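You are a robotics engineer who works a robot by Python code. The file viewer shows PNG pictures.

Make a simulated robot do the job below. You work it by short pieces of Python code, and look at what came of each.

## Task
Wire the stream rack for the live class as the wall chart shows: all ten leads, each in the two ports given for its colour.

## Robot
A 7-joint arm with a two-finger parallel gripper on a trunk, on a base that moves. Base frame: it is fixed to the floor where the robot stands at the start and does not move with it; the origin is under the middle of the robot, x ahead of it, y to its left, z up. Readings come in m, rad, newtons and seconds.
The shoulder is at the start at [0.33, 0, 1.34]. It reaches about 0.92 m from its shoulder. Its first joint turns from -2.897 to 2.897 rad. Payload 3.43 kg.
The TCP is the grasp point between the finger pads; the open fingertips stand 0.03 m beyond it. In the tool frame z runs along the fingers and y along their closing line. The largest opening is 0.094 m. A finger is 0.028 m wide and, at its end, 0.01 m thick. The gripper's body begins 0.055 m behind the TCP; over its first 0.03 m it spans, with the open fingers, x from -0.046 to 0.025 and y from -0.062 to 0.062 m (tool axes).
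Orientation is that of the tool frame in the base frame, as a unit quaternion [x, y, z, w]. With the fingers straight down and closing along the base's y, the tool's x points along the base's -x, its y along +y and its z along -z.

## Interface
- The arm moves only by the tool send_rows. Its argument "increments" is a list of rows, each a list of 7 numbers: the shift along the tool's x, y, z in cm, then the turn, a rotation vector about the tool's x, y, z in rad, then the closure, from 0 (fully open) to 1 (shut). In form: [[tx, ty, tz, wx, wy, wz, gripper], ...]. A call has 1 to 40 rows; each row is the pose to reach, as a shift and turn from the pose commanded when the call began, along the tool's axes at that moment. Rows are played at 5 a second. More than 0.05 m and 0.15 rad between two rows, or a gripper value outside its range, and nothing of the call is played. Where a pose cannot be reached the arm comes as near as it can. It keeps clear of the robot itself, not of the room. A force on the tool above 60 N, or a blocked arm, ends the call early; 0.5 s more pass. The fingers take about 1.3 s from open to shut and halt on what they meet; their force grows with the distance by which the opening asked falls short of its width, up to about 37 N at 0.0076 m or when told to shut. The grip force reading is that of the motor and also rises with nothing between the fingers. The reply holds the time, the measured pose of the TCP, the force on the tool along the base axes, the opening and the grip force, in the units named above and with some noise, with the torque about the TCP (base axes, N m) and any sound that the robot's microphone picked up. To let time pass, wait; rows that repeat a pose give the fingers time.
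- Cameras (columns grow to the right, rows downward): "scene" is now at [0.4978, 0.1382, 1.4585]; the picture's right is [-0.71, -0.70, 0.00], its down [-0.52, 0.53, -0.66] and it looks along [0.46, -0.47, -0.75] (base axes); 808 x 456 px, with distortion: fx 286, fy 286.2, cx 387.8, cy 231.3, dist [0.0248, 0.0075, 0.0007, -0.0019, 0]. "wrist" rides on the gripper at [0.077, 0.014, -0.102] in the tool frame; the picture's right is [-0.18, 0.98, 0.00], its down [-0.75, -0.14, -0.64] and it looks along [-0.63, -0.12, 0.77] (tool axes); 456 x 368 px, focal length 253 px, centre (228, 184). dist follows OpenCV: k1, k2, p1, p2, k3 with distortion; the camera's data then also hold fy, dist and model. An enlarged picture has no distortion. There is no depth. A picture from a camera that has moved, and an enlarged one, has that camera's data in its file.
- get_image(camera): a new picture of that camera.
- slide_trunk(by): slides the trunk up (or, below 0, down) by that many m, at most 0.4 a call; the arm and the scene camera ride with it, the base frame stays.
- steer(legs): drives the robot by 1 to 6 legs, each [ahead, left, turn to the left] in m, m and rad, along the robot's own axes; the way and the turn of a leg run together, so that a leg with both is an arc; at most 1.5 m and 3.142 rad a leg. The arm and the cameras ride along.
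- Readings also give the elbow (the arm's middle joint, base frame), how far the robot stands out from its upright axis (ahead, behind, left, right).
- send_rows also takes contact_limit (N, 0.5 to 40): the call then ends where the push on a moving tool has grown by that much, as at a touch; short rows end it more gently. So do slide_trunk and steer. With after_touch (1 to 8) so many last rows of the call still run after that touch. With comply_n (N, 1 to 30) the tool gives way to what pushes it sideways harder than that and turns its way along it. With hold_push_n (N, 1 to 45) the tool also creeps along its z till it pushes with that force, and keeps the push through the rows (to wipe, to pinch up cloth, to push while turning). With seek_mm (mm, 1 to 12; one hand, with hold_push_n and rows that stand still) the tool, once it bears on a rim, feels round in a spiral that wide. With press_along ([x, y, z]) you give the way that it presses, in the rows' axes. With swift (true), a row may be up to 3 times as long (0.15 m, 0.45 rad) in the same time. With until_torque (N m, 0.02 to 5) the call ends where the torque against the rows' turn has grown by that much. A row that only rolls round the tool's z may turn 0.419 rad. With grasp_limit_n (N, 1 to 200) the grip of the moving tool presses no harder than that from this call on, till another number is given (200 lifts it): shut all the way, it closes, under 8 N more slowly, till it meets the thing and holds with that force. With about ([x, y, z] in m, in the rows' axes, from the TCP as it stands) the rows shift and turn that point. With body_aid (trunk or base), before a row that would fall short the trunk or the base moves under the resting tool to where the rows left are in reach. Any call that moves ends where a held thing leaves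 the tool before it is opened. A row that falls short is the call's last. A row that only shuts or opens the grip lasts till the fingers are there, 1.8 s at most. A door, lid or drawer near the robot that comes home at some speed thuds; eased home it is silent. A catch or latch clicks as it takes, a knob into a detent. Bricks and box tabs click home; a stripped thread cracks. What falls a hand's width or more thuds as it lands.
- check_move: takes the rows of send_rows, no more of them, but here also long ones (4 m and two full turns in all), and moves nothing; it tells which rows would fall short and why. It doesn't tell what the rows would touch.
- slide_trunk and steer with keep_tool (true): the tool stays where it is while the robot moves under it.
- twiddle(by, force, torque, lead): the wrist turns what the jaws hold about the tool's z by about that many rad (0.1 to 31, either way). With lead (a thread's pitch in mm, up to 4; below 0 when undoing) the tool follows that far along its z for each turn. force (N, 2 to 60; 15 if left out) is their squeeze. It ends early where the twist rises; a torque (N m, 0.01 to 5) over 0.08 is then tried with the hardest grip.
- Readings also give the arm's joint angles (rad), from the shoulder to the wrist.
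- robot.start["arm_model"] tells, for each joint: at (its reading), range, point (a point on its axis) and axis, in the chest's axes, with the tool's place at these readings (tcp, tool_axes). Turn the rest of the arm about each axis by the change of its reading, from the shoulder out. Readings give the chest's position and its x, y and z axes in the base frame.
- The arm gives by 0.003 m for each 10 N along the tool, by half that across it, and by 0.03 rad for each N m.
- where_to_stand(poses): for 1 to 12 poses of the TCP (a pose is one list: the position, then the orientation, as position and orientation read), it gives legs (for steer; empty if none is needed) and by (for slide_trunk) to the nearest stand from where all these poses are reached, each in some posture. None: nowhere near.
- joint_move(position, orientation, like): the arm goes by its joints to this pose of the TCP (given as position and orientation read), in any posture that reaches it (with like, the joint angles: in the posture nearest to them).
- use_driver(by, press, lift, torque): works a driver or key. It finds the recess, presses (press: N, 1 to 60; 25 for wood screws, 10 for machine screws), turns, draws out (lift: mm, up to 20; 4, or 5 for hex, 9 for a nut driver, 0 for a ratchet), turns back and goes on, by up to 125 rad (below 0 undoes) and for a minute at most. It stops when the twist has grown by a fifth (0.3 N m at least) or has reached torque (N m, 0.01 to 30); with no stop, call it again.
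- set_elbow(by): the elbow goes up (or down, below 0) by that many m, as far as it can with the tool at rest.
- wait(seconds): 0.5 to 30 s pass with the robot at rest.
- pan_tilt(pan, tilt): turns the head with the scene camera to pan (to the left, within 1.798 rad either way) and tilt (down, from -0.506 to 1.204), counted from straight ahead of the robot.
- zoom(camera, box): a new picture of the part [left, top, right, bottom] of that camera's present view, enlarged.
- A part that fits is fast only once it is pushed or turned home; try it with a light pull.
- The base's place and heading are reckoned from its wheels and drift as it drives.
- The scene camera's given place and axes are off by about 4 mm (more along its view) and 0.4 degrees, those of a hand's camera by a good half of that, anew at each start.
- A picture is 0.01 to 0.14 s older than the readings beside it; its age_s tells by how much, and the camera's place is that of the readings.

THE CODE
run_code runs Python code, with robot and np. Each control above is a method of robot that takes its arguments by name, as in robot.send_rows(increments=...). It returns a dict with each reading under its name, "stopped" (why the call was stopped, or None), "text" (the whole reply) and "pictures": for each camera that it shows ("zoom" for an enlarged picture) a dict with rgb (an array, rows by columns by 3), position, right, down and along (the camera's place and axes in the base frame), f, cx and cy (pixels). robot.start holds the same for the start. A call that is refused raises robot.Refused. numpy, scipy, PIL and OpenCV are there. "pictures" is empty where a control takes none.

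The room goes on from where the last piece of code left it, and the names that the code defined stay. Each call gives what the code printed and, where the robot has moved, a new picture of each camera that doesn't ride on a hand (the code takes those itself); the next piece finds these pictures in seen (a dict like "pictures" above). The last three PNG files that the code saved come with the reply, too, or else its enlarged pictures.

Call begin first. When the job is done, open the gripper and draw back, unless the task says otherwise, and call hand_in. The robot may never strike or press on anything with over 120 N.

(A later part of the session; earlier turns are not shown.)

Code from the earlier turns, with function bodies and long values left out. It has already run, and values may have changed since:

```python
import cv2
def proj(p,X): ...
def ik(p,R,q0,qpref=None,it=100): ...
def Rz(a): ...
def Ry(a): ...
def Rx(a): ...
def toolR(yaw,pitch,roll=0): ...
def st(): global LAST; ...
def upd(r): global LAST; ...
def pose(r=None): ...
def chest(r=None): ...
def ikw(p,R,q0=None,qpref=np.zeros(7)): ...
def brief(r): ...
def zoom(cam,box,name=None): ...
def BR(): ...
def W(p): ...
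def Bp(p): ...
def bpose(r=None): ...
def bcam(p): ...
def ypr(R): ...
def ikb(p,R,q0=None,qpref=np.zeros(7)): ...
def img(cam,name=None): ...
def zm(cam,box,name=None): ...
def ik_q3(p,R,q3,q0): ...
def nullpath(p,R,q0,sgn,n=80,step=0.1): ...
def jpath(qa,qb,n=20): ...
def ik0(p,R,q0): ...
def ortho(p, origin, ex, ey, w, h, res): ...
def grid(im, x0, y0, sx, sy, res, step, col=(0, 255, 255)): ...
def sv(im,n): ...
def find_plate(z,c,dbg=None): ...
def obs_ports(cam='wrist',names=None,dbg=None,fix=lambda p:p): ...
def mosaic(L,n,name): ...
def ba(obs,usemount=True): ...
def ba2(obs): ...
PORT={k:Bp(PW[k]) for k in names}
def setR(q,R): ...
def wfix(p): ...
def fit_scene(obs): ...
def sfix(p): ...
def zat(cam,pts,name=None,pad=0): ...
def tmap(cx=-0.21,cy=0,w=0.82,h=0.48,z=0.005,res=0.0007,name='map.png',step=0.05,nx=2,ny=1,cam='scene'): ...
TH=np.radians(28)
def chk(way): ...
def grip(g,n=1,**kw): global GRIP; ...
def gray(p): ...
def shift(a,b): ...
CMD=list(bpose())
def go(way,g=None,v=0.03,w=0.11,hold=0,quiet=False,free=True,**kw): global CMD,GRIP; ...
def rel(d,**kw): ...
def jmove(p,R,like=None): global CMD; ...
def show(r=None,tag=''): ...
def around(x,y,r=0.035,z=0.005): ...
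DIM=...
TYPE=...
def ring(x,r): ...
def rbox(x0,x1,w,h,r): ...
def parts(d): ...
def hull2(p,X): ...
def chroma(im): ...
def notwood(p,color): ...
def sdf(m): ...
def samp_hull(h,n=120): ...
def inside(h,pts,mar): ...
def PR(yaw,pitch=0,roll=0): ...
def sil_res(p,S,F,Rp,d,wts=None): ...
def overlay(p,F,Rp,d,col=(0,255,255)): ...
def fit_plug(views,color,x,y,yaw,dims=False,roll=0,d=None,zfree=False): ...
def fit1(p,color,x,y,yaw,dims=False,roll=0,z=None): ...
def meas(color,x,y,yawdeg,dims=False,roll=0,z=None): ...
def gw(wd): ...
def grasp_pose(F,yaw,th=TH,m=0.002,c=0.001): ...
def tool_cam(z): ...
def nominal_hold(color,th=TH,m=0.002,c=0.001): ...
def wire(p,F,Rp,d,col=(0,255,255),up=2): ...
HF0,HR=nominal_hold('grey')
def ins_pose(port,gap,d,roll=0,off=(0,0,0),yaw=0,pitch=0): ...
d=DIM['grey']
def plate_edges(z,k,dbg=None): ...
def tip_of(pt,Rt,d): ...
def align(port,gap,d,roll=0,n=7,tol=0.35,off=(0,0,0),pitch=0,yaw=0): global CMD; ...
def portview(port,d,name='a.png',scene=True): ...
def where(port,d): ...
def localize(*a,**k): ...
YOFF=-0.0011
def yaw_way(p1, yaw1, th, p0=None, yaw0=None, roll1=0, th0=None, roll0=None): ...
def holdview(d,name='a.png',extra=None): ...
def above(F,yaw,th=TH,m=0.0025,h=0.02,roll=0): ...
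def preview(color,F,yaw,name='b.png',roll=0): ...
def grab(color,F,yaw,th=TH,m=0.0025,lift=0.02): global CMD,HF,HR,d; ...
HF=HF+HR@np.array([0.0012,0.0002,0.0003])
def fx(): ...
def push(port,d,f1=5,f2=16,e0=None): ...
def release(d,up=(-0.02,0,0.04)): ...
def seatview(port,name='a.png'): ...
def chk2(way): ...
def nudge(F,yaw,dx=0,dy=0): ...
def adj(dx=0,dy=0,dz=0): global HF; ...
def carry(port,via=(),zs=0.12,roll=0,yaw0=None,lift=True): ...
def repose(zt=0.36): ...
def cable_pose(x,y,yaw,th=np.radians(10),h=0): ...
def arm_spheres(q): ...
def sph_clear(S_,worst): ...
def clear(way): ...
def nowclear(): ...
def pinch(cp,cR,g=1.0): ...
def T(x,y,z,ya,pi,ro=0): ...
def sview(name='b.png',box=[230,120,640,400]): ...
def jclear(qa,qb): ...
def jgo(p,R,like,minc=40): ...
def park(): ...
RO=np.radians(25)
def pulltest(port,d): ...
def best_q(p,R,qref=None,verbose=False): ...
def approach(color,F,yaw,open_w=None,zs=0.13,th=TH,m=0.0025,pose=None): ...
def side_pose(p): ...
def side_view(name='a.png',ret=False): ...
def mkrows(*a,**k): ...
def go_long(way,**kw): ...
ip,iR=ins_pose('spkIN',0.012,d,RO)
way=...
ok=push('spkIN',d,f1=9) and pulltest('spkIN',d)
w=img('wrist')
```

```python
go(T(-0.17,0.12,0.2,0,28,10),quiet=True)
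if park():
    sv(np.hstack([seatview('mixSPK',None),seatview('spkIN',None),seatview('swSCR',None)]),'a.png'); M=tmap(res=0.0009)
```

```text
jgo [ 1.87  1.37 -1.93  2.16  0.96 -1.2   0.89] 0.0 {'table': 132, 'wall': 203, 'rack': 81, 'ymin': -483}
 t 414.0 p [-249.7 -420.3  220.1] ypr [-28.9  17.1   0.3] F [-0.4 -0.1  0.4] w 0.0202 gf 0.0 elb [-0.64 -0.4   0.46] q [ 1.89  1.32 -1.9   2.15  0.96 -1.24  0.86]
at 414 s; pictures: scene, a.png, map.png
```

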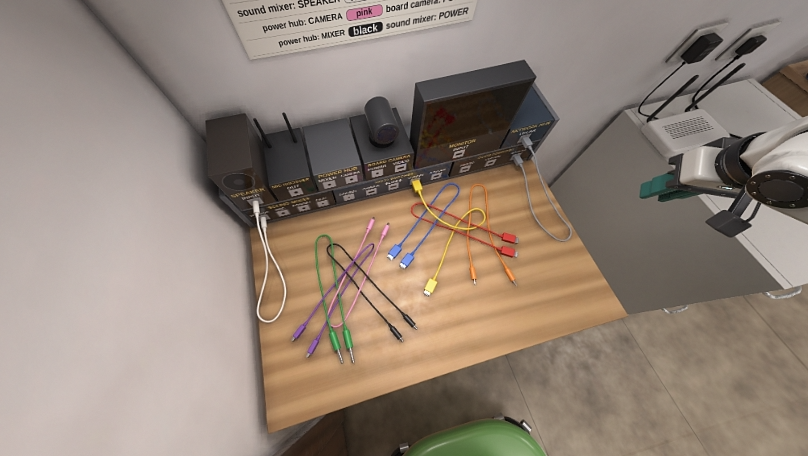

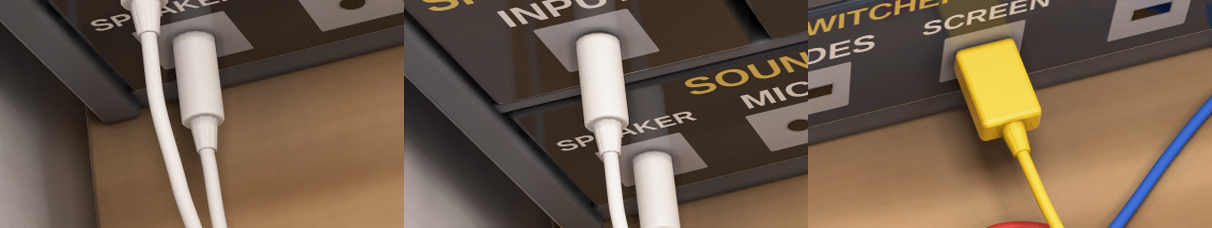

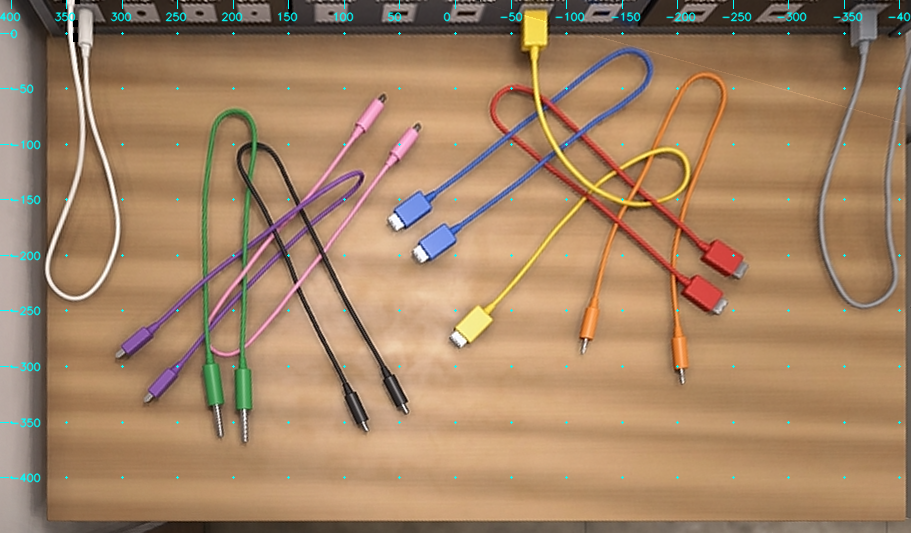

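```python
MM=0.0035
_grab=grab
def grab(color,F,yaw,th=TH,m=MM,lift=0.02):
    global HF,HR,CMD,d
    d=DIM[TYPE[color]]
    gp,gR=above(F,yaw,th,m,0)
    pre=preview(color,F,yaw,None)
    r=go([(gp+[0,0,0.005],gR)],v=0.004,contact_limit=3,quiet=True)
    if r['stopped']: sv(pre,'a.png'); print('stopped early'); return False
    r=go([(gp-[0,0,0.004],gR)],v=0.0008,contact_limit=2.2,quiet=True)
    c=bpose()[0][2]-gp[2]; print('touch at',round(c*1000,1),'mm')
    if c>0.002 or not r['stopped']: sv(pre,'a.png'); print('odd touch'); return False
    grip(1.0)
    HF,HR=nominal_hold(color,th,m,0.0004); HF=HF+[0,-0.0009,0]; adj(0,0,0.9)
    rel([0,0,lift],v=0.007,hold=1,quiet=True)
    holdview(d,extra=[pre]); return True
_go=go
def show(r=None,tag=''):
    r=r or LAST; p,R=bpose(r)
    y,p_,ro=ypr(R)
    print(tag,'t',r['clock'],'p',np.round(p*1000,1),'ypr',np.round(np.degrees([y,p_,ro])),'F',np.round(BR().T@np.array(r.get('mean force',r['contact_force'])),1),'w',r['gripper_width'],'elb',np.round(Bp(r['elbow']),2),'q7',round(r['joint angles'][6],1),'STOP' if r['stopped'] else '')
    ex=[l for l in r['text'].split('\n') if not any(l.startswith(k) for k in ['clock','position','orientation','contact_force','moment','gripper_width','grasp_force','joint angles','elbow','trunk travel','robot x','stands out','chest','head pan','mean force','joints allow']) and 'changed by as much as was asked' not in l]
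    if ex: print('   >>',' | '.join(ex))
F,yaw,im=meas('blue',-194,27,122); sv(im,'b.png')
if approach('blue',F,yaw,open_w=0.027,m=MM): grab('blue',F,yaw)
```

```text
blue [-196.8   28.1    5.2] 126.0 err 0.94 
jgo [ 0.96  1.22 -1.97  2.    1.55 -1.17 -1.21] 0.0 {'table': 92, 'wall': 351, 'rack': 67, 'ymin': -486}
 t 417.1 p [-179.5    2.8  129.1] ypr [126.  28.  -0.] F [ 0.2  0.3 -0.1] w 0.0202 elb [-0.35 -0.32  0.41] q7 -1.2 
chk: every row is in reach {'table': 84, 'wall': 354, 'rack': 67, 'atable': 176, 'awall': 375, 'arack': 66}
 t 418.8 p [-181.4    2.8   53.2] ypr [126.  28.  -0.] F [-0.  -0.1 -0.1] w 0.0272 elb [-0.35 -0.3   0.37] q7 -1.3 
 t 422.3 p [-180.5    3.5   33.3] ypr [126.  28.  -0.] F [-0.3  0.1  1.5] w 0.0272 elb [-0.35 -0.29  0.36] q7 -1.3 STOP
touch at 0.2 mm
 t 423.0 p [-180.3    3.4   33.4] ypr [126.  28.  -0.] F [-0.7 -0.2  1.4] w 0.0189 elb [-0.35 -0.29  0.36] q7 -1.3 
px/mm 10.7
at 424 s; pictures: scene, b.png, a.png
```

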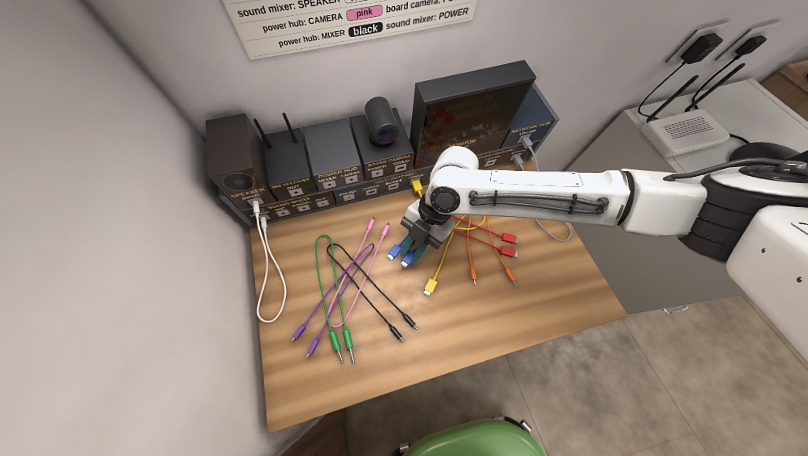

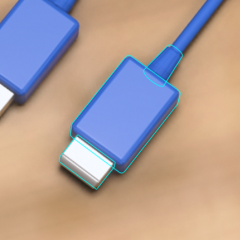

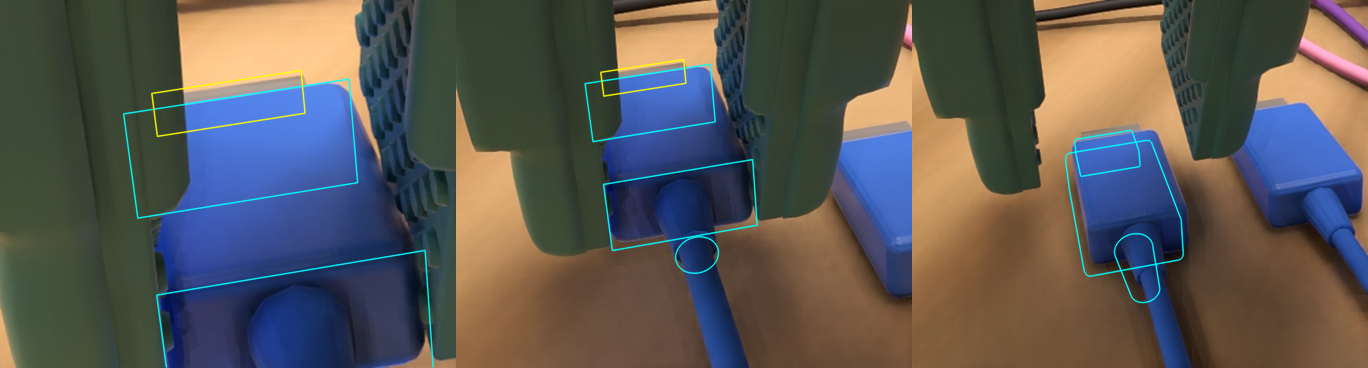

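```python
adj(0.6,0,0)
way=[T(-0.21,0.04,0.09,126,28),T(-0.29,0.13,0.12,130,28),T(-0.34,0.16,0.20,120,28)]
if chk2(way): go_long(way,v=0.015,hold=2,contact_limit=4)
z=zat('scene',around(-0.13,-0.04,0.14),'a.png')
```

```text
chk: every row is in reach {'table': 89, 'wall': 203, 'rack': 72, 'atable': 181, 'awall': 250, 'arack': 70}
 t 435.9 p [-337.8  159.4  199.8] ypr [120.  28.   0.] F [-0.1 -0.4 -0. ] w 0.0189 elb [-0.34 -0.26  0.35] q7 -0.4
at 436 s; pictures: scene, a.png
```

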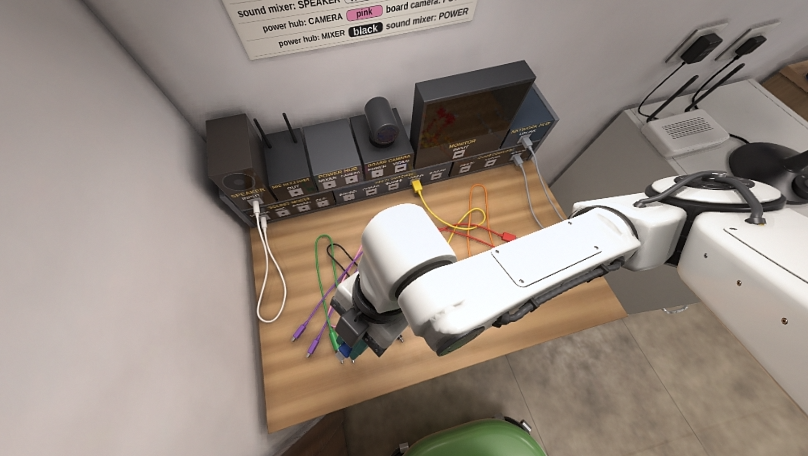

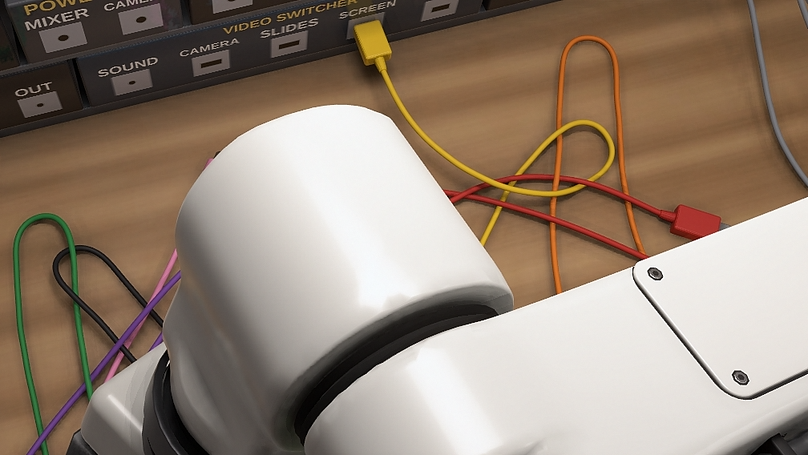

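```python
way=yaw_way([-0.30,0.19,0.19],np.radians(20),TH)
if chk2(way): go_long(way,v=0.015,hold=2,contact_limit=4)
z=zat('scene',around(-0.15,0.0,0.15),'a.png')
```

```text
chk: every row is in reach {'table': 221, 'wall': 136, 'rack': 254, 'atable': 115, 'awall': 152, 'arack': 269}
 t 440.2 p [-298.6  190.9  188.8] ypr [20. 28.  0.] F [-0.1  0.1 -0.9] w 0.0189 elb [-0.5  -0.11  0.2 ] q7 0.9
at 440 s; pictures: scene, a.png
```

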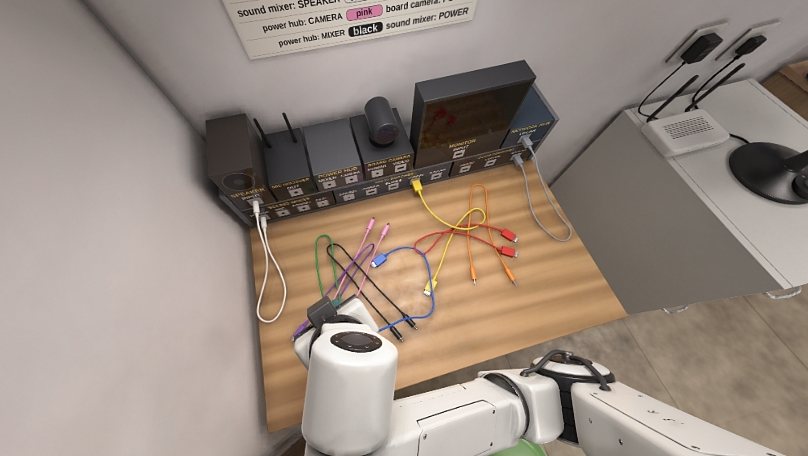

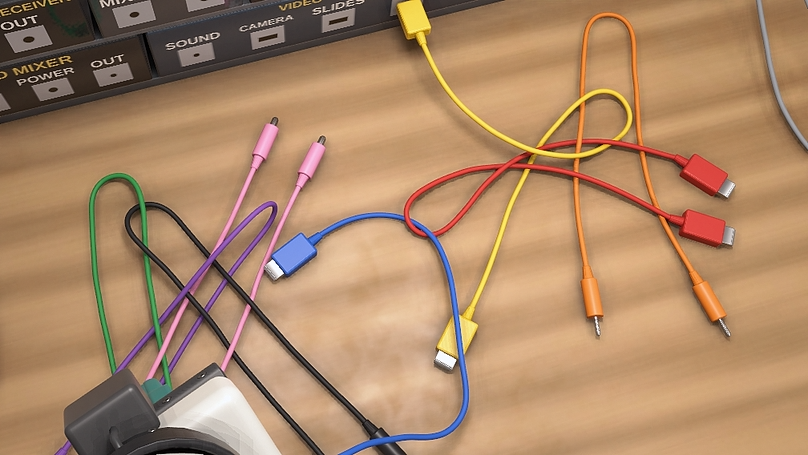

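```python
M=tmap(cx=-0.17,cy=-0.09,w=0.34,h=0.2,res=0.0003,nx=3,ny=2,name='a.png')
```

```text
at 440 s; pictures: a.png
```

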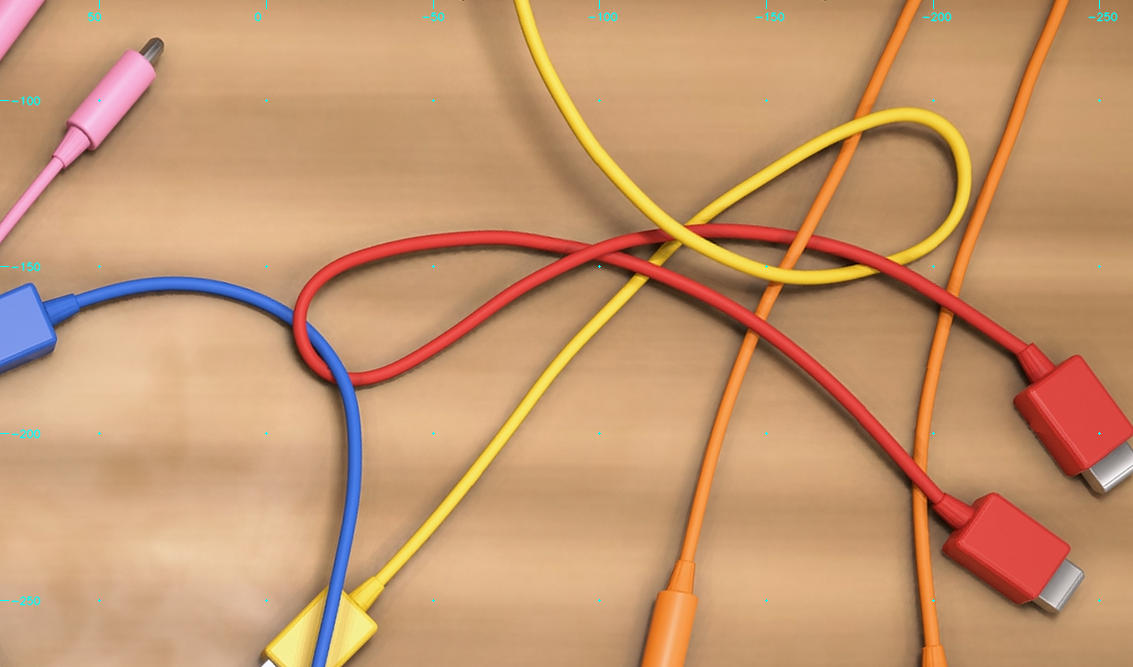

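```python
ip,iR=ins_pose('pcVID',0.012,d)
way=[T(-0.24,0.12,0.28,20,35),T(-0.16,-0.03,0.31,10,35),T(-0.12,-0.15,0.24,0,28),(ip+[-0.05,0,0.05],iR),(ip+[-0.012,0,0.003],iR),(ip,iR)]
if chk2(way):
    go_long(way,v=0.018,w=0.1,hold=3); print(nowclear()); align('pcVID',0.0035,d,n=7,tol=0.4); portview('pcVID',d)
```

```text
chk: every row is in reach {'table': 93, 'wall': 146, 'rack': 51, 'atable': 108, 'awall': 152, 'arack': 62}
 t 449.2 p [ -50.  -198.2   61.4] ypr [-0. 28. -0.] F [ 0.1  0.3 -0.2] w 0.0186 elb [-0.36  0.06  0.26] q7 -0.8 
{'table': 184, 'wall': 241, 'rack': 56}
  err [-8.64  0.05  0.23] [ 0.21 -0.02  0.09] (73, 73)
  err [ 0.22 -0.05 -0.6 ] [ 0.21 -0.03  0.09] (73, 79)
  err [-0.6   0.22  0.12] [0.17 0.1  0.07] (74, 76)
tip [-4.1   0.21  0.12] (75, 77)
at 451 s; pictures: scene, a.png
```

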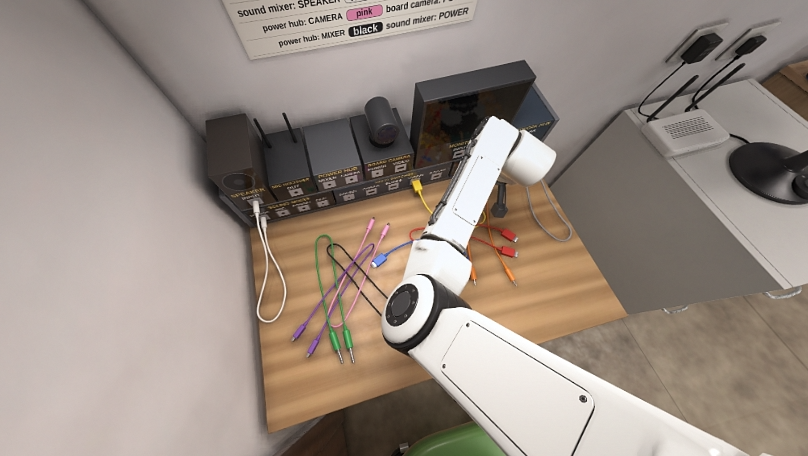

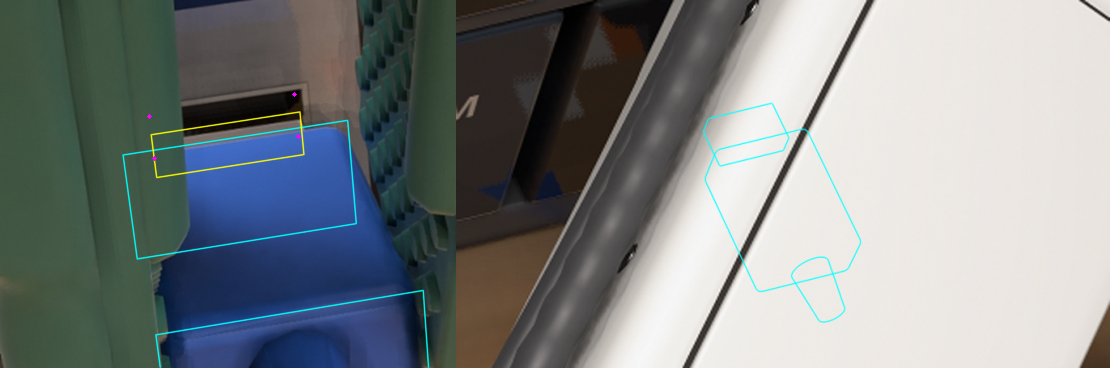

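```python
def push(port,d,f1=7,f2=16):
    e=where(port,d)
    r=rel([(min(d['Lt']*1000*0.5,6)-e[0])/1000,0,0],v=0.0006,contact_limit=f1,free=False,quiet=True); snap='snap' in r['text']
    e=where(port,d)
    if e[0]<2.0: print('BLOCKED at the rim',np.round(fx(),1)); return False
    for k in range(2):
        dist=(d['Lt']*1000-e[0])/1000+0.0065
        r=rel([dist,0,0],v=max(0.0006,dist/36),contact_limit=f2,free=False); snap|='snap' in r['text']; e=where(port,d)
        if snap: break
    print('snap',snap,'depth',round(e[0],1),'of',d['Lt']*1000)
    return snap
def finish(port,back=(-0.06,0,0.04),**kw):
    ok=push(port,d,**kw) and pulltest(port,d)
    if ok:
        release(d); go((CMD[0]+np.array(back),CMD[1]),quiet=True)
        if CMD[0][1]>0.15: go(T(-0.17,0.12,0.2,0,28,10),quiet=True)
        if park(): seatview(port,'a.png'); tmap(res=0.0009)
    else:
        w=img('wrist'); sv(w['rgb'][::-1,::-1],'a.png')
    return ok
finish('pcVID')
```

```text
tip [-4.1   0.22  0.12] [-0.1 28.1 -0.2] (75, 77)
  tip [ 1.64 -0.36  0.21] [-0.1 27.7 -0.2] (70, 77)
BLOCKED at the rim [-6.4  1.7  1.5]
at 455 s; pictures: scene, a.png
```

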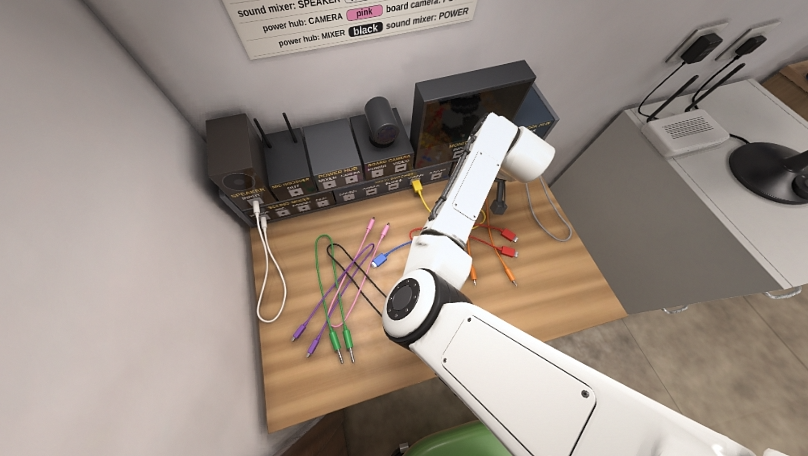

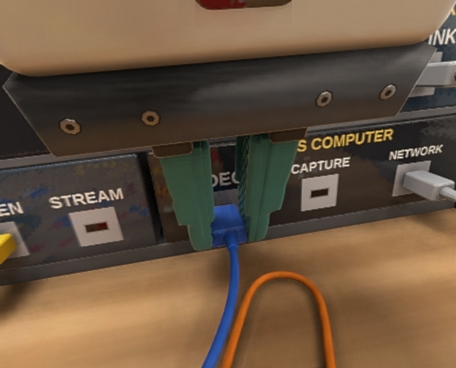

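```python
rel([0,0.0004,0.0002],free=False,quiet=True)
r=rel([0.004,0,0],v=0.0005,contact_limit=7,free=False); e=where('pcVID',d)
if e[0]>3: finish('pcVID')
```

```text
t 456.8 p [ -35.  -198.3   62.6] ypr [-0. 27. -0.] F [-11.4   2.9   2.3] w 0.0186 elb [-0.34  0.06  0.28] q7 -0.8 
  tip [ 3.73 -0.29  0.21] [ 0.  27.5 -0. ] (68, 78)
  tip [ 3.73 -0.29  0.21] [ 0.  27.5 -0. ] (68, 78)
  tip [ 4.05 -0.31  0.2 ] [-0.1 27.5 -0.1] (70, 77)
 t 461.0 p [ -30.4 -197.4   61.5] ypr [-0. 27. -0.] F [-4.9  1.4  0.8] w 0.0186 elb [-0.34  0.06  0.27] q7 -0.8 STOP
   >> heard: snap
  tip [ 8.22 -0.25  0.13] [-0.1 27.   0.1] (69, 78)
snap True depth 8.2 of 9.0
  tip [ 8.26 -0.25  0.17] [-0.1 28.  -0.2] (70, 76)
  tip [ 8.24 -0.24  0.19] [-0.2 28.2 -0.3] (69, 79)
pull [ 2.  -0.7  0.4] moved -0.02
 t 464.3 p [ -30.5 -199.2   61.1] ypr [-0. 28. -0.] F [-0.4  0.   0.4] w 0.028 elb [-0.34  0.06  0.27] q7 -0.8 
jgo [ 1.87  1.37 -1.93  2.16  0.96 -1.2   0.89] 0.0 {'table': 76, 'wall': 216, 'rack': 81, 'ymin': -482}
 t 472.0 p [-250.8 -419.7  219.7] ypr [-29.  17.   0.] F [0.  0.5 1.6] w 0.028 elb [-0.64 -0.4   0.46] q7 0.9
at 472 s; pictures: scene, a.png, map.png
```

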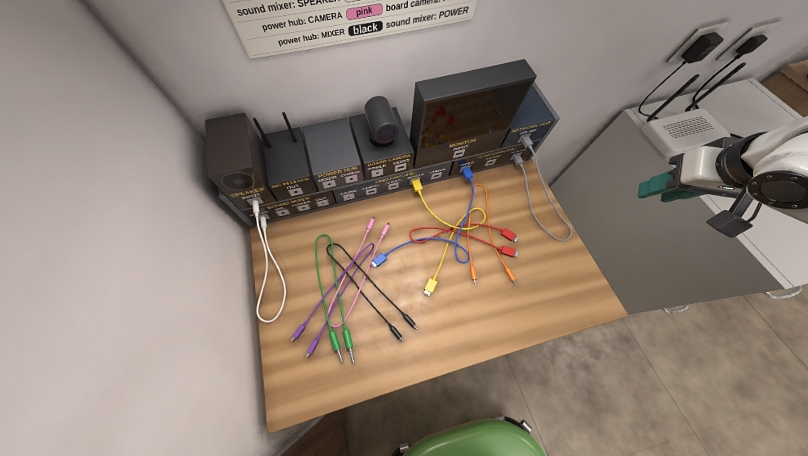

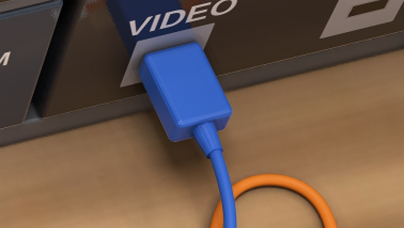

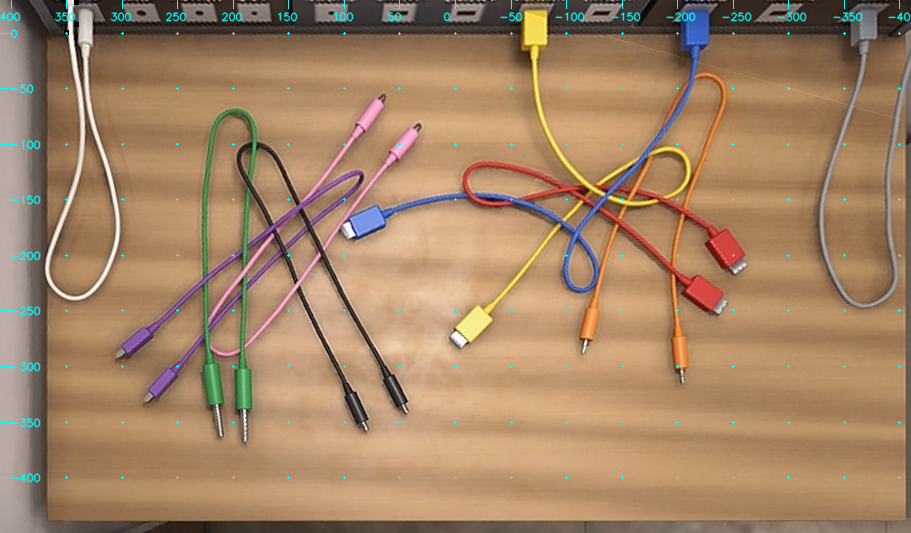

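```python
_nw=notwood
def notwood(p,color):
    m=_nw(p,color)
    if color in('blue','purple','green'):
        ch=chroma(p['rgb']); m&=(ch.max(2)-ch.min(2))>0.13
    return m
F,yaw,im=meas('blue',-172,91,105); sv(im,'b.png')
z=zat('scene',around(-0.17,0.085,0.035),'a.png')
```

```text
blue [-176.7   92.1    5.2] 119.8 err 1.26
at 472 s; pictures: b.png, a.png
```

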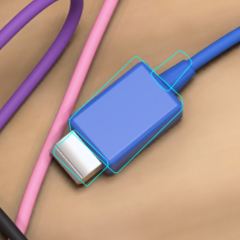

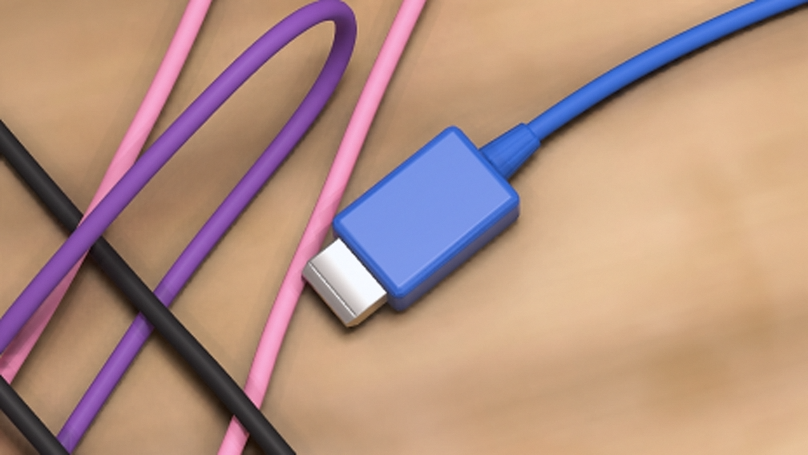

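```python
def notwood(p,color):
    g=cv2.GaussianBlur(p['rgb'].astype(np.float32),(0,0),0.8)+2; R_,G_,B_=g[...,0],g[...,1],g[...,2]
    if color=='blue': return (B_>1.25*R_)&(B_>1.15*G_)
    if color=='purple': return (B_>1.25*G_)&(R_>1.1*G_)&(B_>R_)
    if color=='green': return (G_>1.12*R_)&(G_>1.15*B_)
    if color=='red': return (R_>1.9*G_)&(G_<1.35*B_)
    if color=='pink': return (B_>0.95*G_)&(R_>1.15*G_)&(R_>B_)
    return _nw(p,color)
F,yaw,im=meas('blue',-172,91,107); sv(im,'b.png')
z=zat('scene',around(-0.17,0.085,0.035)); sv(notwood(z,'blue')[::2,::2].astype(np.uint8)*255,'a.png')
```

```text
blue [-176.4   92.7    5.2] 115.3 err 0.35
at 472 s; pictures: b.png, a.png
```

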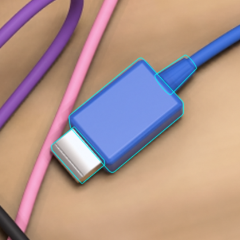

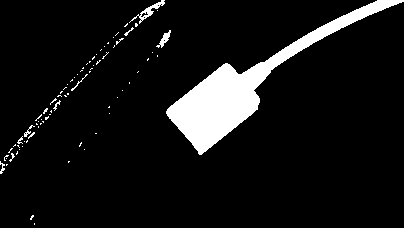

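```python
F,yaw,im=meas('blue',-176,92,113,dims=True)
F1,y1,im1=meas('red',-243,-234,-122,dims=True); F2,y2,im2=meas('red',-203,-249,-145,dims=True)
sv(np.hstack([im,im1,im2]),'b.png')
```

```text
blue [-176.3   93.     5.6] 114.1 err 0.09 {'L': 29.0, 'W': 19.2, 'H': 11.2}
red [-241.2 -237.9    1.1] -126.2 err 0.06 {'L': 29.8, 'W': 20.0, 'H': 2.2}
red [-204.8 -253.1    4.3] -144.6 err 0.08 {'L': 29.3, 'W': 15.9, 'H': 8.6}
at 472 s; pictures: b.png
```

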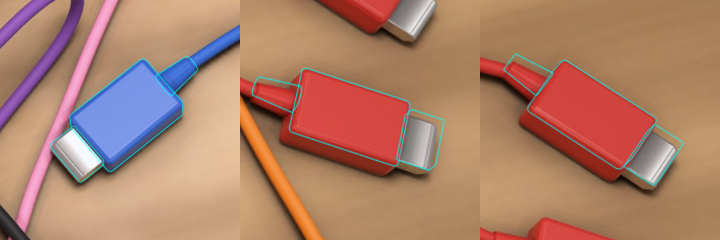

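```python
_nw2=notwood
def notwood(p,color): return _nw(p,color) if color=='red' else _nw2(p,color)
DIM['hdmi'].update(L=.0292,W=.0195,H=.0108)
if approach('blue',F,yaw,open_w=0.027,m=MM): grab('blue',F,yaw)
```

```text
jgo [ 0.85  1.23 -1.99  2.01  1.45 -1.02 -0.88] 0.0 {'table': 92, 'wall': 288, 'rack': 60, 'ymin': -485}
 t 474.8 p [-164.8   64.8  129. ] ypr [114.  28.   0.] F [-0.4 -0.  -0.8] w 0.028 elb [-0.32 -0.29  0.41] q7 -0.9 
chk: every row is in reach {'table': 84, 'wall': 303, 'rack': 70, 'atable': 176, 'awall': 329, 'arack': 68}
 t 476.4 p [-162.7   63.5   51.7] ypr [114.  28.   0.] F [ 0.1 -0.1 -0.1] w 0.028 elb [-0.32 -0.27  0.37] q7 -1.0 
 t 480.0 p [-165.9   65.    32.1] ypr [114.  28.   0.] F [-0.6  0.   1.1] w 0.0278 elb [-0.33 -0.27  0.36] q7 -1.0 STOP
touch at -1.0 mm
 t 480.8 p [-165.9   65.    32.1] ypr [114.  28.   0.] F [ 0.3 -0.1  1.3] w 0.0187 elb [-0.33 -0.27  0.36] q7 -1.0 
px/mm 10.7
at 482 s; pictures: scene, a.png
```

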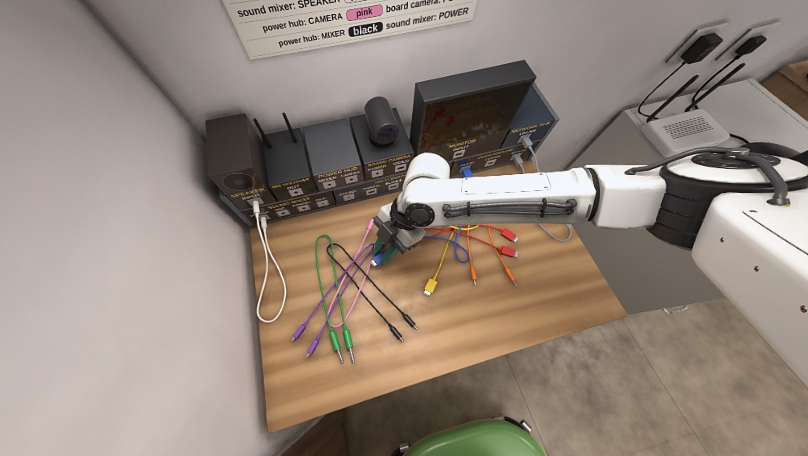

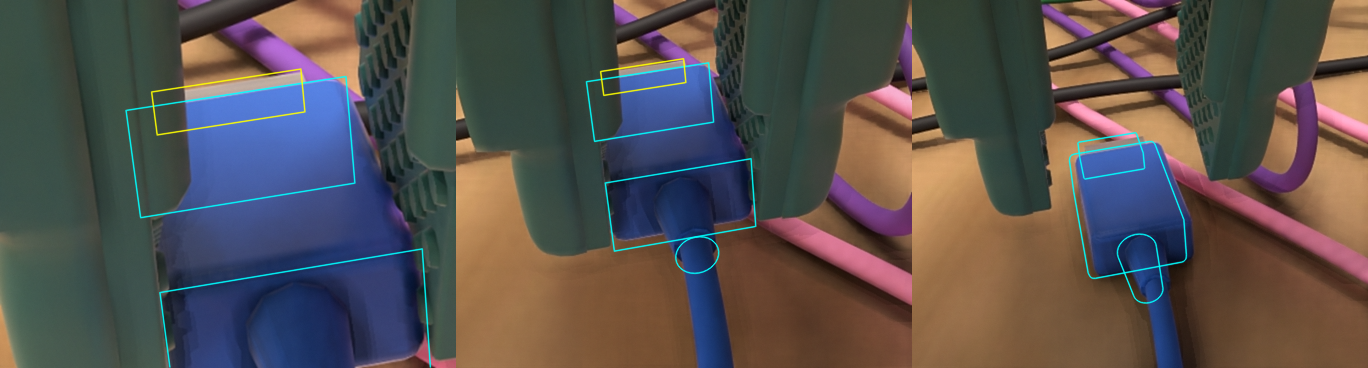

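```python
def push(port,d,f1=9,f2=17):
    e=where(port,d)
    r=rel([(min(d['Lt']*1000*0.5,6)+2-e[0])/1000,0,0],v=0.0006,contact_limit=f1,free=False,quiet=True); snap='snap' in r['text']
    e=where(port,d)
    if e[0]<2.0: print('BLOCKED at the rim',np.round(fx(),1)); return False
    for k in range(2):
        f0=max(0,-(BR().T@np.array(LAST['contact_force']))[0])
        dist=(d['Lt']*1000-e[0])/1000+(f2+2-f0)/2300
        r=rel([dist,0,0],v=max(0.0006,dist/36),contact_limit=max(6,f2+2-f0),free=False); snap|='snap' in r['text']; e=where(port,d)
        if snap: break
    print('snap',snap,'depth',round(e[0],1),'of',d['Lt']*1000)
    return snap
if carry('swSLI',zs=0.08,via=[(-0.15,0.04,0.09,55)]):
    print(nowclear())
    if align('swSLI',0.0035,d,n=8,tol=0.4): finish('swSLI')
```

```text
chk: every row is in reach {'table': 87, 'wall': 304, 'rack': 51, 'atable': 141, 'awall': 292, 'arack': 68}
 t 488.0 p [-49.6  -2.7  62.3] ypr [ 0. 28.  0.] F [ 0.3 -0.3 -0.3] w 0.0187 elb [-0.44 -0.17  0.23] q7 0.8 
{'table': 149, 'wall': 295, 'rack': 88}
  err [-7.31  0.38  1.82] [-0.25  0.28 -0.45] (66, 70)
  err [-0.84  0.33  0.3 ] [ 0.22  0.04 -0.01] (60, 68)
  tip [-4.34  0.33  0.3 ] [ 0.  28.  -0.2] (60, 68)
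 t 493.6 p [-37.1  -1.5  60.6] ypr [-0. 28. -0.] F [-0.6 -0.2  0.5] w 0.0187 elb [-0.43 -0.17  0.23] q7 0.8 STOP
  tip [ 2.36  0.18 -0.04] [-0.1 27.7 -0.3] (63, 70)
 t 498.1 p [-30.9  -1.7  61.8] ypr [-0. 27. -0.] F [-2.4 -1.6  0.1] w 0.0187 elb [-0.42 -0.17  0.24] q7 0.8 STOP
   >> heard: snap
  tip [ 7.41  0.23 -0.05] [-0.4 27.6 -0.5] (70, 70)
snap True depth 7.4 of 9.0
  tip [ 7.41  0.24 -0.06] [-0.4 27.9 -0.3] (69, 71)
  tip [ 7.39  0.24 -0.03] [-0.2 28.4 -0.1] (70, 70)
pull [2.5 0.6 0.1] moved -0.02
 t 501.2 p [-31.8  -0.8  61.1] ypr [-0. 28. -0.] F [ 1.1  0.2 -0.4] w 0.0278 elb [-0.42 -0.17  0.23] q7 0.8 
jgo [ 1.88  1.37 -1.93  2.16  0.96 -1.2   0.89] 0.0 {'table': 104, 'wall': 288, 'rack': 68, 'ymin': -482}
 t 506.3 p [-249.  -420.1  220.5] ypr [-29.  18.   0.] F [0.1 0.5 1.1] w 0.0278 elb [-0.65 -0.39  0.46] q7 0.9
at 506 s; pictures: scene, a.png, map.png
```

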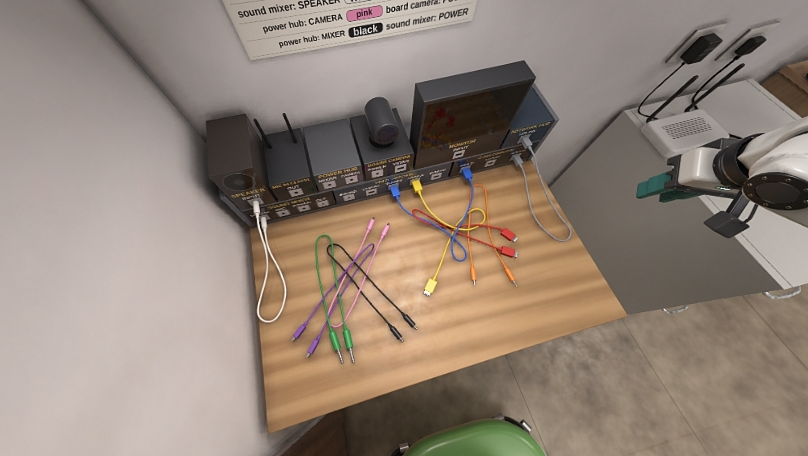

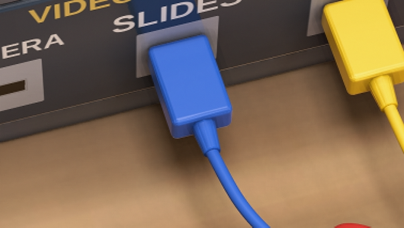

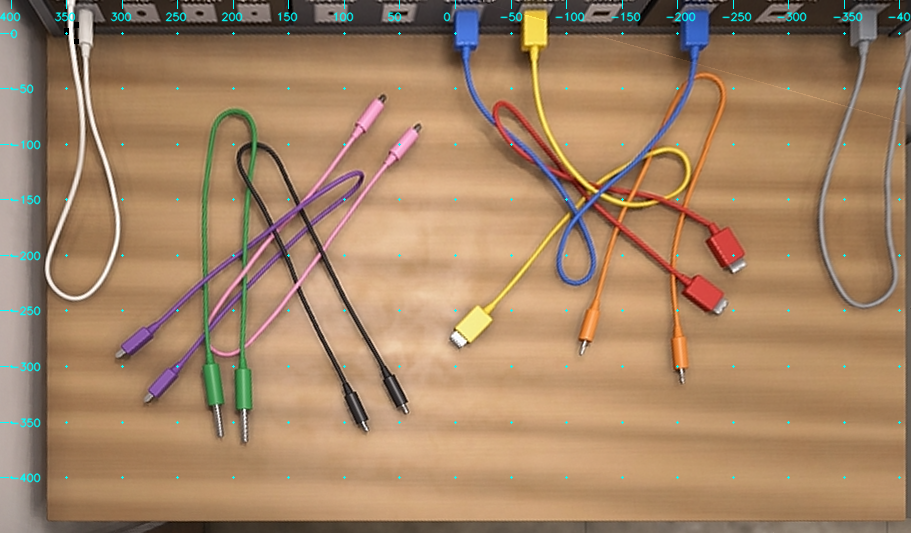

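```python
WIRE=dict(pcNET='grey',netUP='grey',swSCR='yellow',monIN='yellow',mixSPK='white',spkIN='white',pcVID='blue',swSLI='blue',swCAM='red',camVID='red',swSTR='purple',pcCAP='purple',mixOUT='orange',swSND='orange',mixMIC='green',micOUT='green',mixPOW='black',hubMIX='black',hubCAM='pink',camPOW='pink')
def seat_ortho(port):
    dd=DIM[TYPE[WIRE[port]]]; c=PORT[port]
    z=zat('scene',[c+[a,b,cc] for a in(-0.045,0.01) for b in(-0.018,0.018) for cc in(-0.013,0.013)])
    im=overlay(z,c,np.eye(3),dd); u,v=proj(z,c+[-0.014,0,0]); r_=0.032*z['f']/np.linalg.norm(c-z['position'])
    return cv2.warpAffine(cv2.GaussianBlur(im,(0,0),0.6),np.array([[1,0,-(u-r_)],[0,1,-(v-r_)]])*(150/r_),(300,300))
mosaic([seat_ortho(k) for k in ['swSLI','swSCR','pcVID','pcNET','netUP','mixSPK','spkIN']],4,'a.png')
```

```text
at 506 s; pictures: a.png
```

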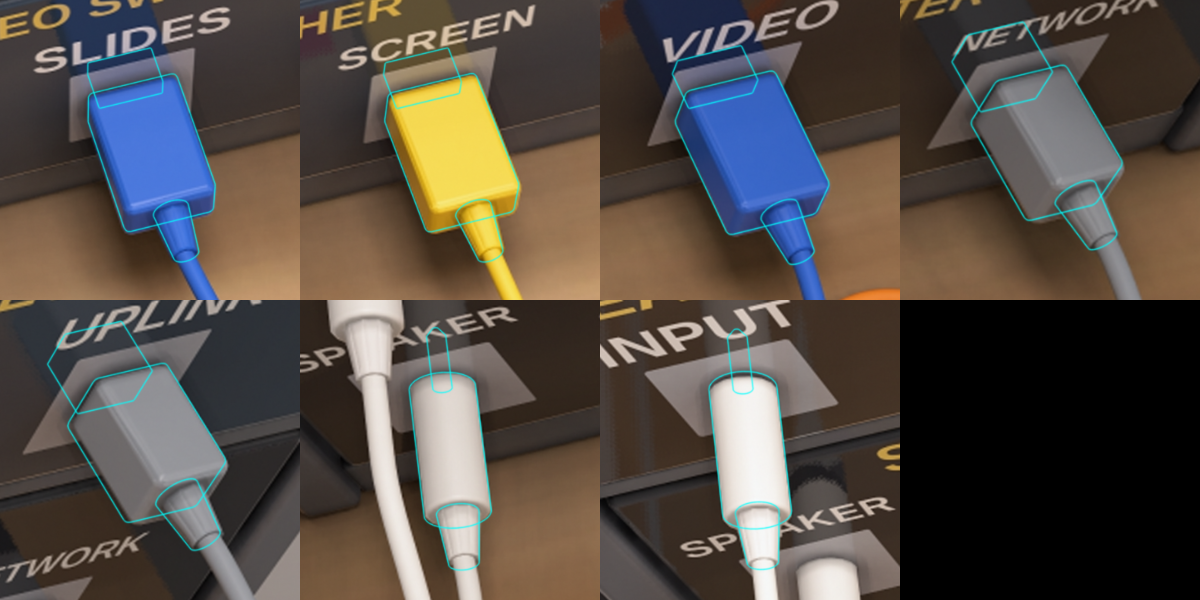

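```python
DIM['usb'].update(L=.0275,W=.016,H=.009)
F,yaw,im=meas('purple',-286,296,130,roll=np.pi/2,dims=True); F1,y1,im1=meas('purple',-325,271,138,roll=np.pi/2,dims=True); sv(np.hstack([im,im1]),'b.png')
th=np.radians(5); Rq=toolR(yaw,th); Pq=PR(yaw)
cen=F+Pq@[-0.014,-0.012,0]; pq=cen-Rq@[0,YOFF,0.03]; pq[2]=0.03+0.0105
if approach('purple',F,yaw,open_w=0.040,pose=(pq+[0,0,0.02],Rq)):
    print(nowclear()); preview('purple',F,yaw,'a.png',roll=np.pi/2)
```

```text
purple [-286.7  295.    10.6] 130.4 err 0.12 {'L': 26.4, 'W': 21.2, 'H': 7.4}
purple [-324.5  272.     8.8] 138.0 err 0.05 {'L': 27.1, 'W': 17.5, 'H': 6.6}
jgo [ 0.14  1.05 -1.86  1.98  1.01 -1.46 -0.38] 0.0 {'table': 90, 'wall': 43, 'rack': 35, 'ymin': -483}
 t 510.7 p [-266.5  288.3  129.8] ypr [131.   5.  -0.] F [-0.2  0.1 -0.2] w 0.0278 elb [-0.24 -0.06  0.37] q7 -0.4 
chk: every row is in reach {'table': 102, 'wall': 43, 'rack': 190, 'atable': 207, 'awall': 51, 'arack': 170}
 t 512.5 p [-267.5  289.2   61. ] ypr [131.   5.  -0.] F [ 0.2 -0.   0. ] w 0.0398 elb [-0.26 -0.06  0.33] q7 -0.4 
{'table': 207, 'wall': 51, 'rack': 182}
at 512 s; pictures: scene, b.png, a.png
```

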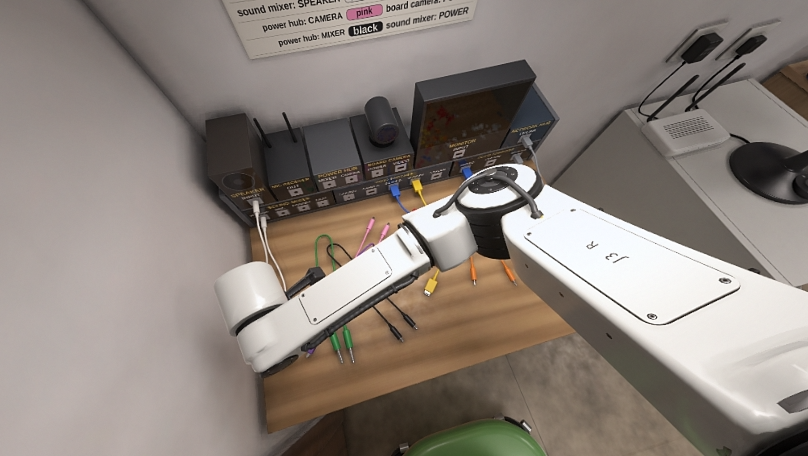

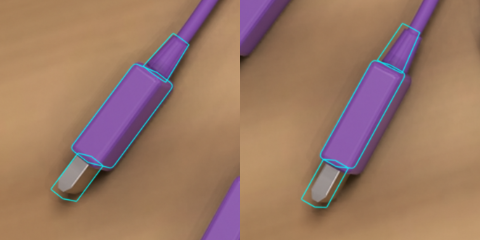

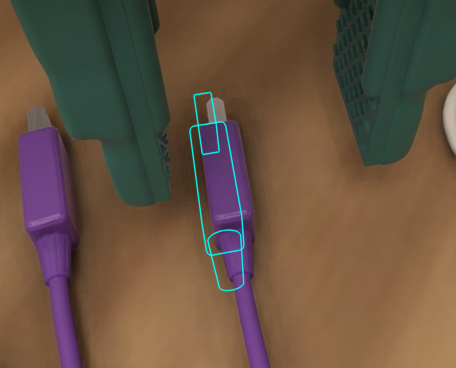

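```python
go((pq,Rq),v=0.005,contact_limit=3,hold=1)
go((pq+Pq@[0,-0.016,0],Rq),v=0.001,contact_limit=3,hold=3)
a=preview('purple',F,yaw,None,roll=np.pi/2)
rel([0,0,0.02],v=0.007,hold=3,quiet=True)
b=preview('purple',F,yaw,None,roll=np.pi/2); sv(np.hstack([a,b]),'a.png')
```

```text
t 513.9 p [-268.8  289.7   40.1] ypr [131.   5.   0.] F [ 0.4 -0.8  0.5] w 0.0398 elb [-0.26 -0.06  0.33] q7 -0.5 
 t 518.0 p [-256.8  299.8   40. ] ypr [131.   5.   0.] F [-0.1 -0.7  2. ] w 0.0398 elb [-0.26 -0.05  0.33] q7 -0.5
at 519 s; pictures: scene, a.png
```

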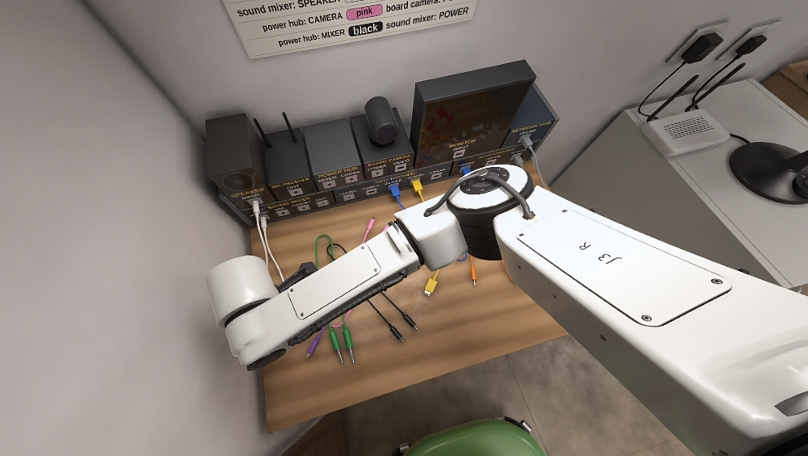

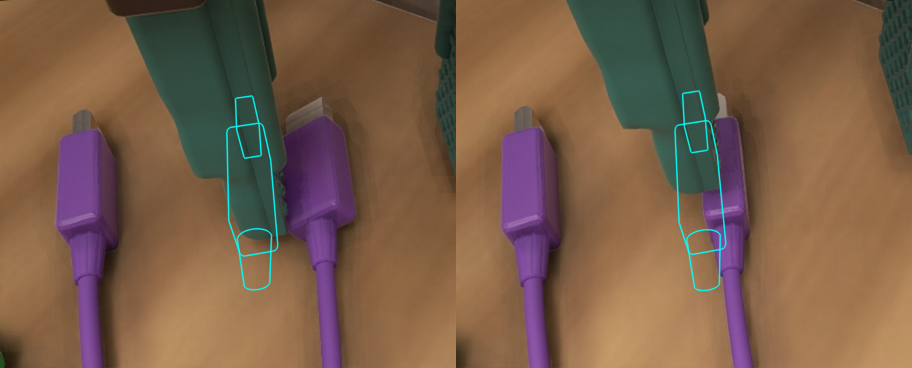

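```python
z=zat('wrist',[F+Pq@[a,b,c] for a in(-0.05,0.015) for b in(-0.03,0.03) for c in(0,0.03)])
Fp=nudge(F,yaw,0,-3.5); Fp[2]=0.008
th=np.radians(10); Rq=toolR(yaw,th)
cen=Fp+Pq@[-0.014,0,0]; pq=cen-Rq@[0,YOFF,0.027]; pq[2]=0.032+0.003
go((pq+[0,0,0.025],Rq),g=gw(0.022),v=0.01,hold=4)
preview('purple',Fp,yaw,'a.png',roll=np.pi/2)
```

```text
t 520.8 p [-272.3  281.5   59.2] ypr [130.  10.  -0.] F [-0.3  0.1  0. ] w 0.0217 elb [-0.27 -0.08  0.33] q7 -0.5
at 521 s; pictures: scene, a.png
```

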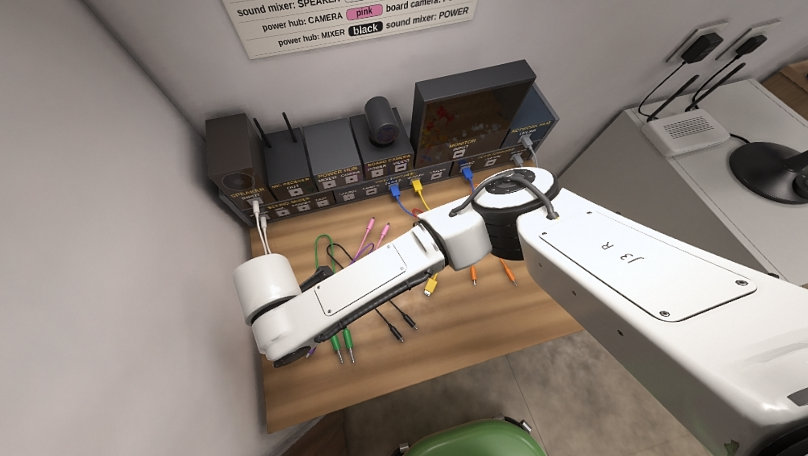

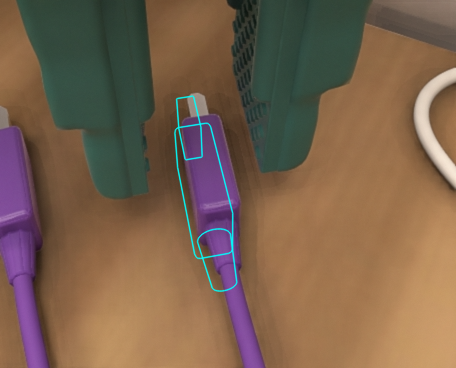

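```python
pq=pq+Pq@[0,-0.0012,0]
go((pq,Rq),v=0.004,contact_limit=3,hold=1); grip(1.0)
U=np.array([-0.125,0.085])
def arc(a,r,z,roll): 
    return T(U[0]+r*np.cos(np.radians(a)),U[1]+r*np.sin(np.radians(a)),z,a,10,roll)
way=[arc(128,0.24,0.09,0),arc(150,0.225,0.13,-10),arc(175,0.225,0.13,-25),arc(197,0.235,0.10,-40),arc(199,0.25,0.06,-45)]
if chk2(way): go_long(way,v=0.012,w=0.07,hold=2)
w=img('wrist'); sv(w['rgb'][::-1,::-1],'a.png'); print(nowclear())
```

```text
t 522.7 p [-271.2  282.9   35. ] ypr [130.  10.   0.] F [-0.8 -0.3 -0.4] w 0.0217 elb [-0.27 -0.07  0.32] q7 -0.5 
 t 523.7 p [-272.1  283.3   34.8] ypr [130.  10.   0.] F [-0. -0.  0.] w 0.0085 elb [-0.27 -0.07  0.32] q7 -0.5 
chk: every row is in reach {'table': 49, 'wall': 56, 'rack': 190, 'atable': 145, 'awall': 72, 'arack': 184}
 t 531.2 p [-361.8    4.4   59.7] ypr [-161.   10.  -45.] F [ 0.   0.  -0.6] w 0.0085 elb [-0.36 -0.35  0.45] q7 -2.8 
{'table': 144, 'wall': 421, 'rack': 224}
at 531 s; pictures: scene, a.png
```

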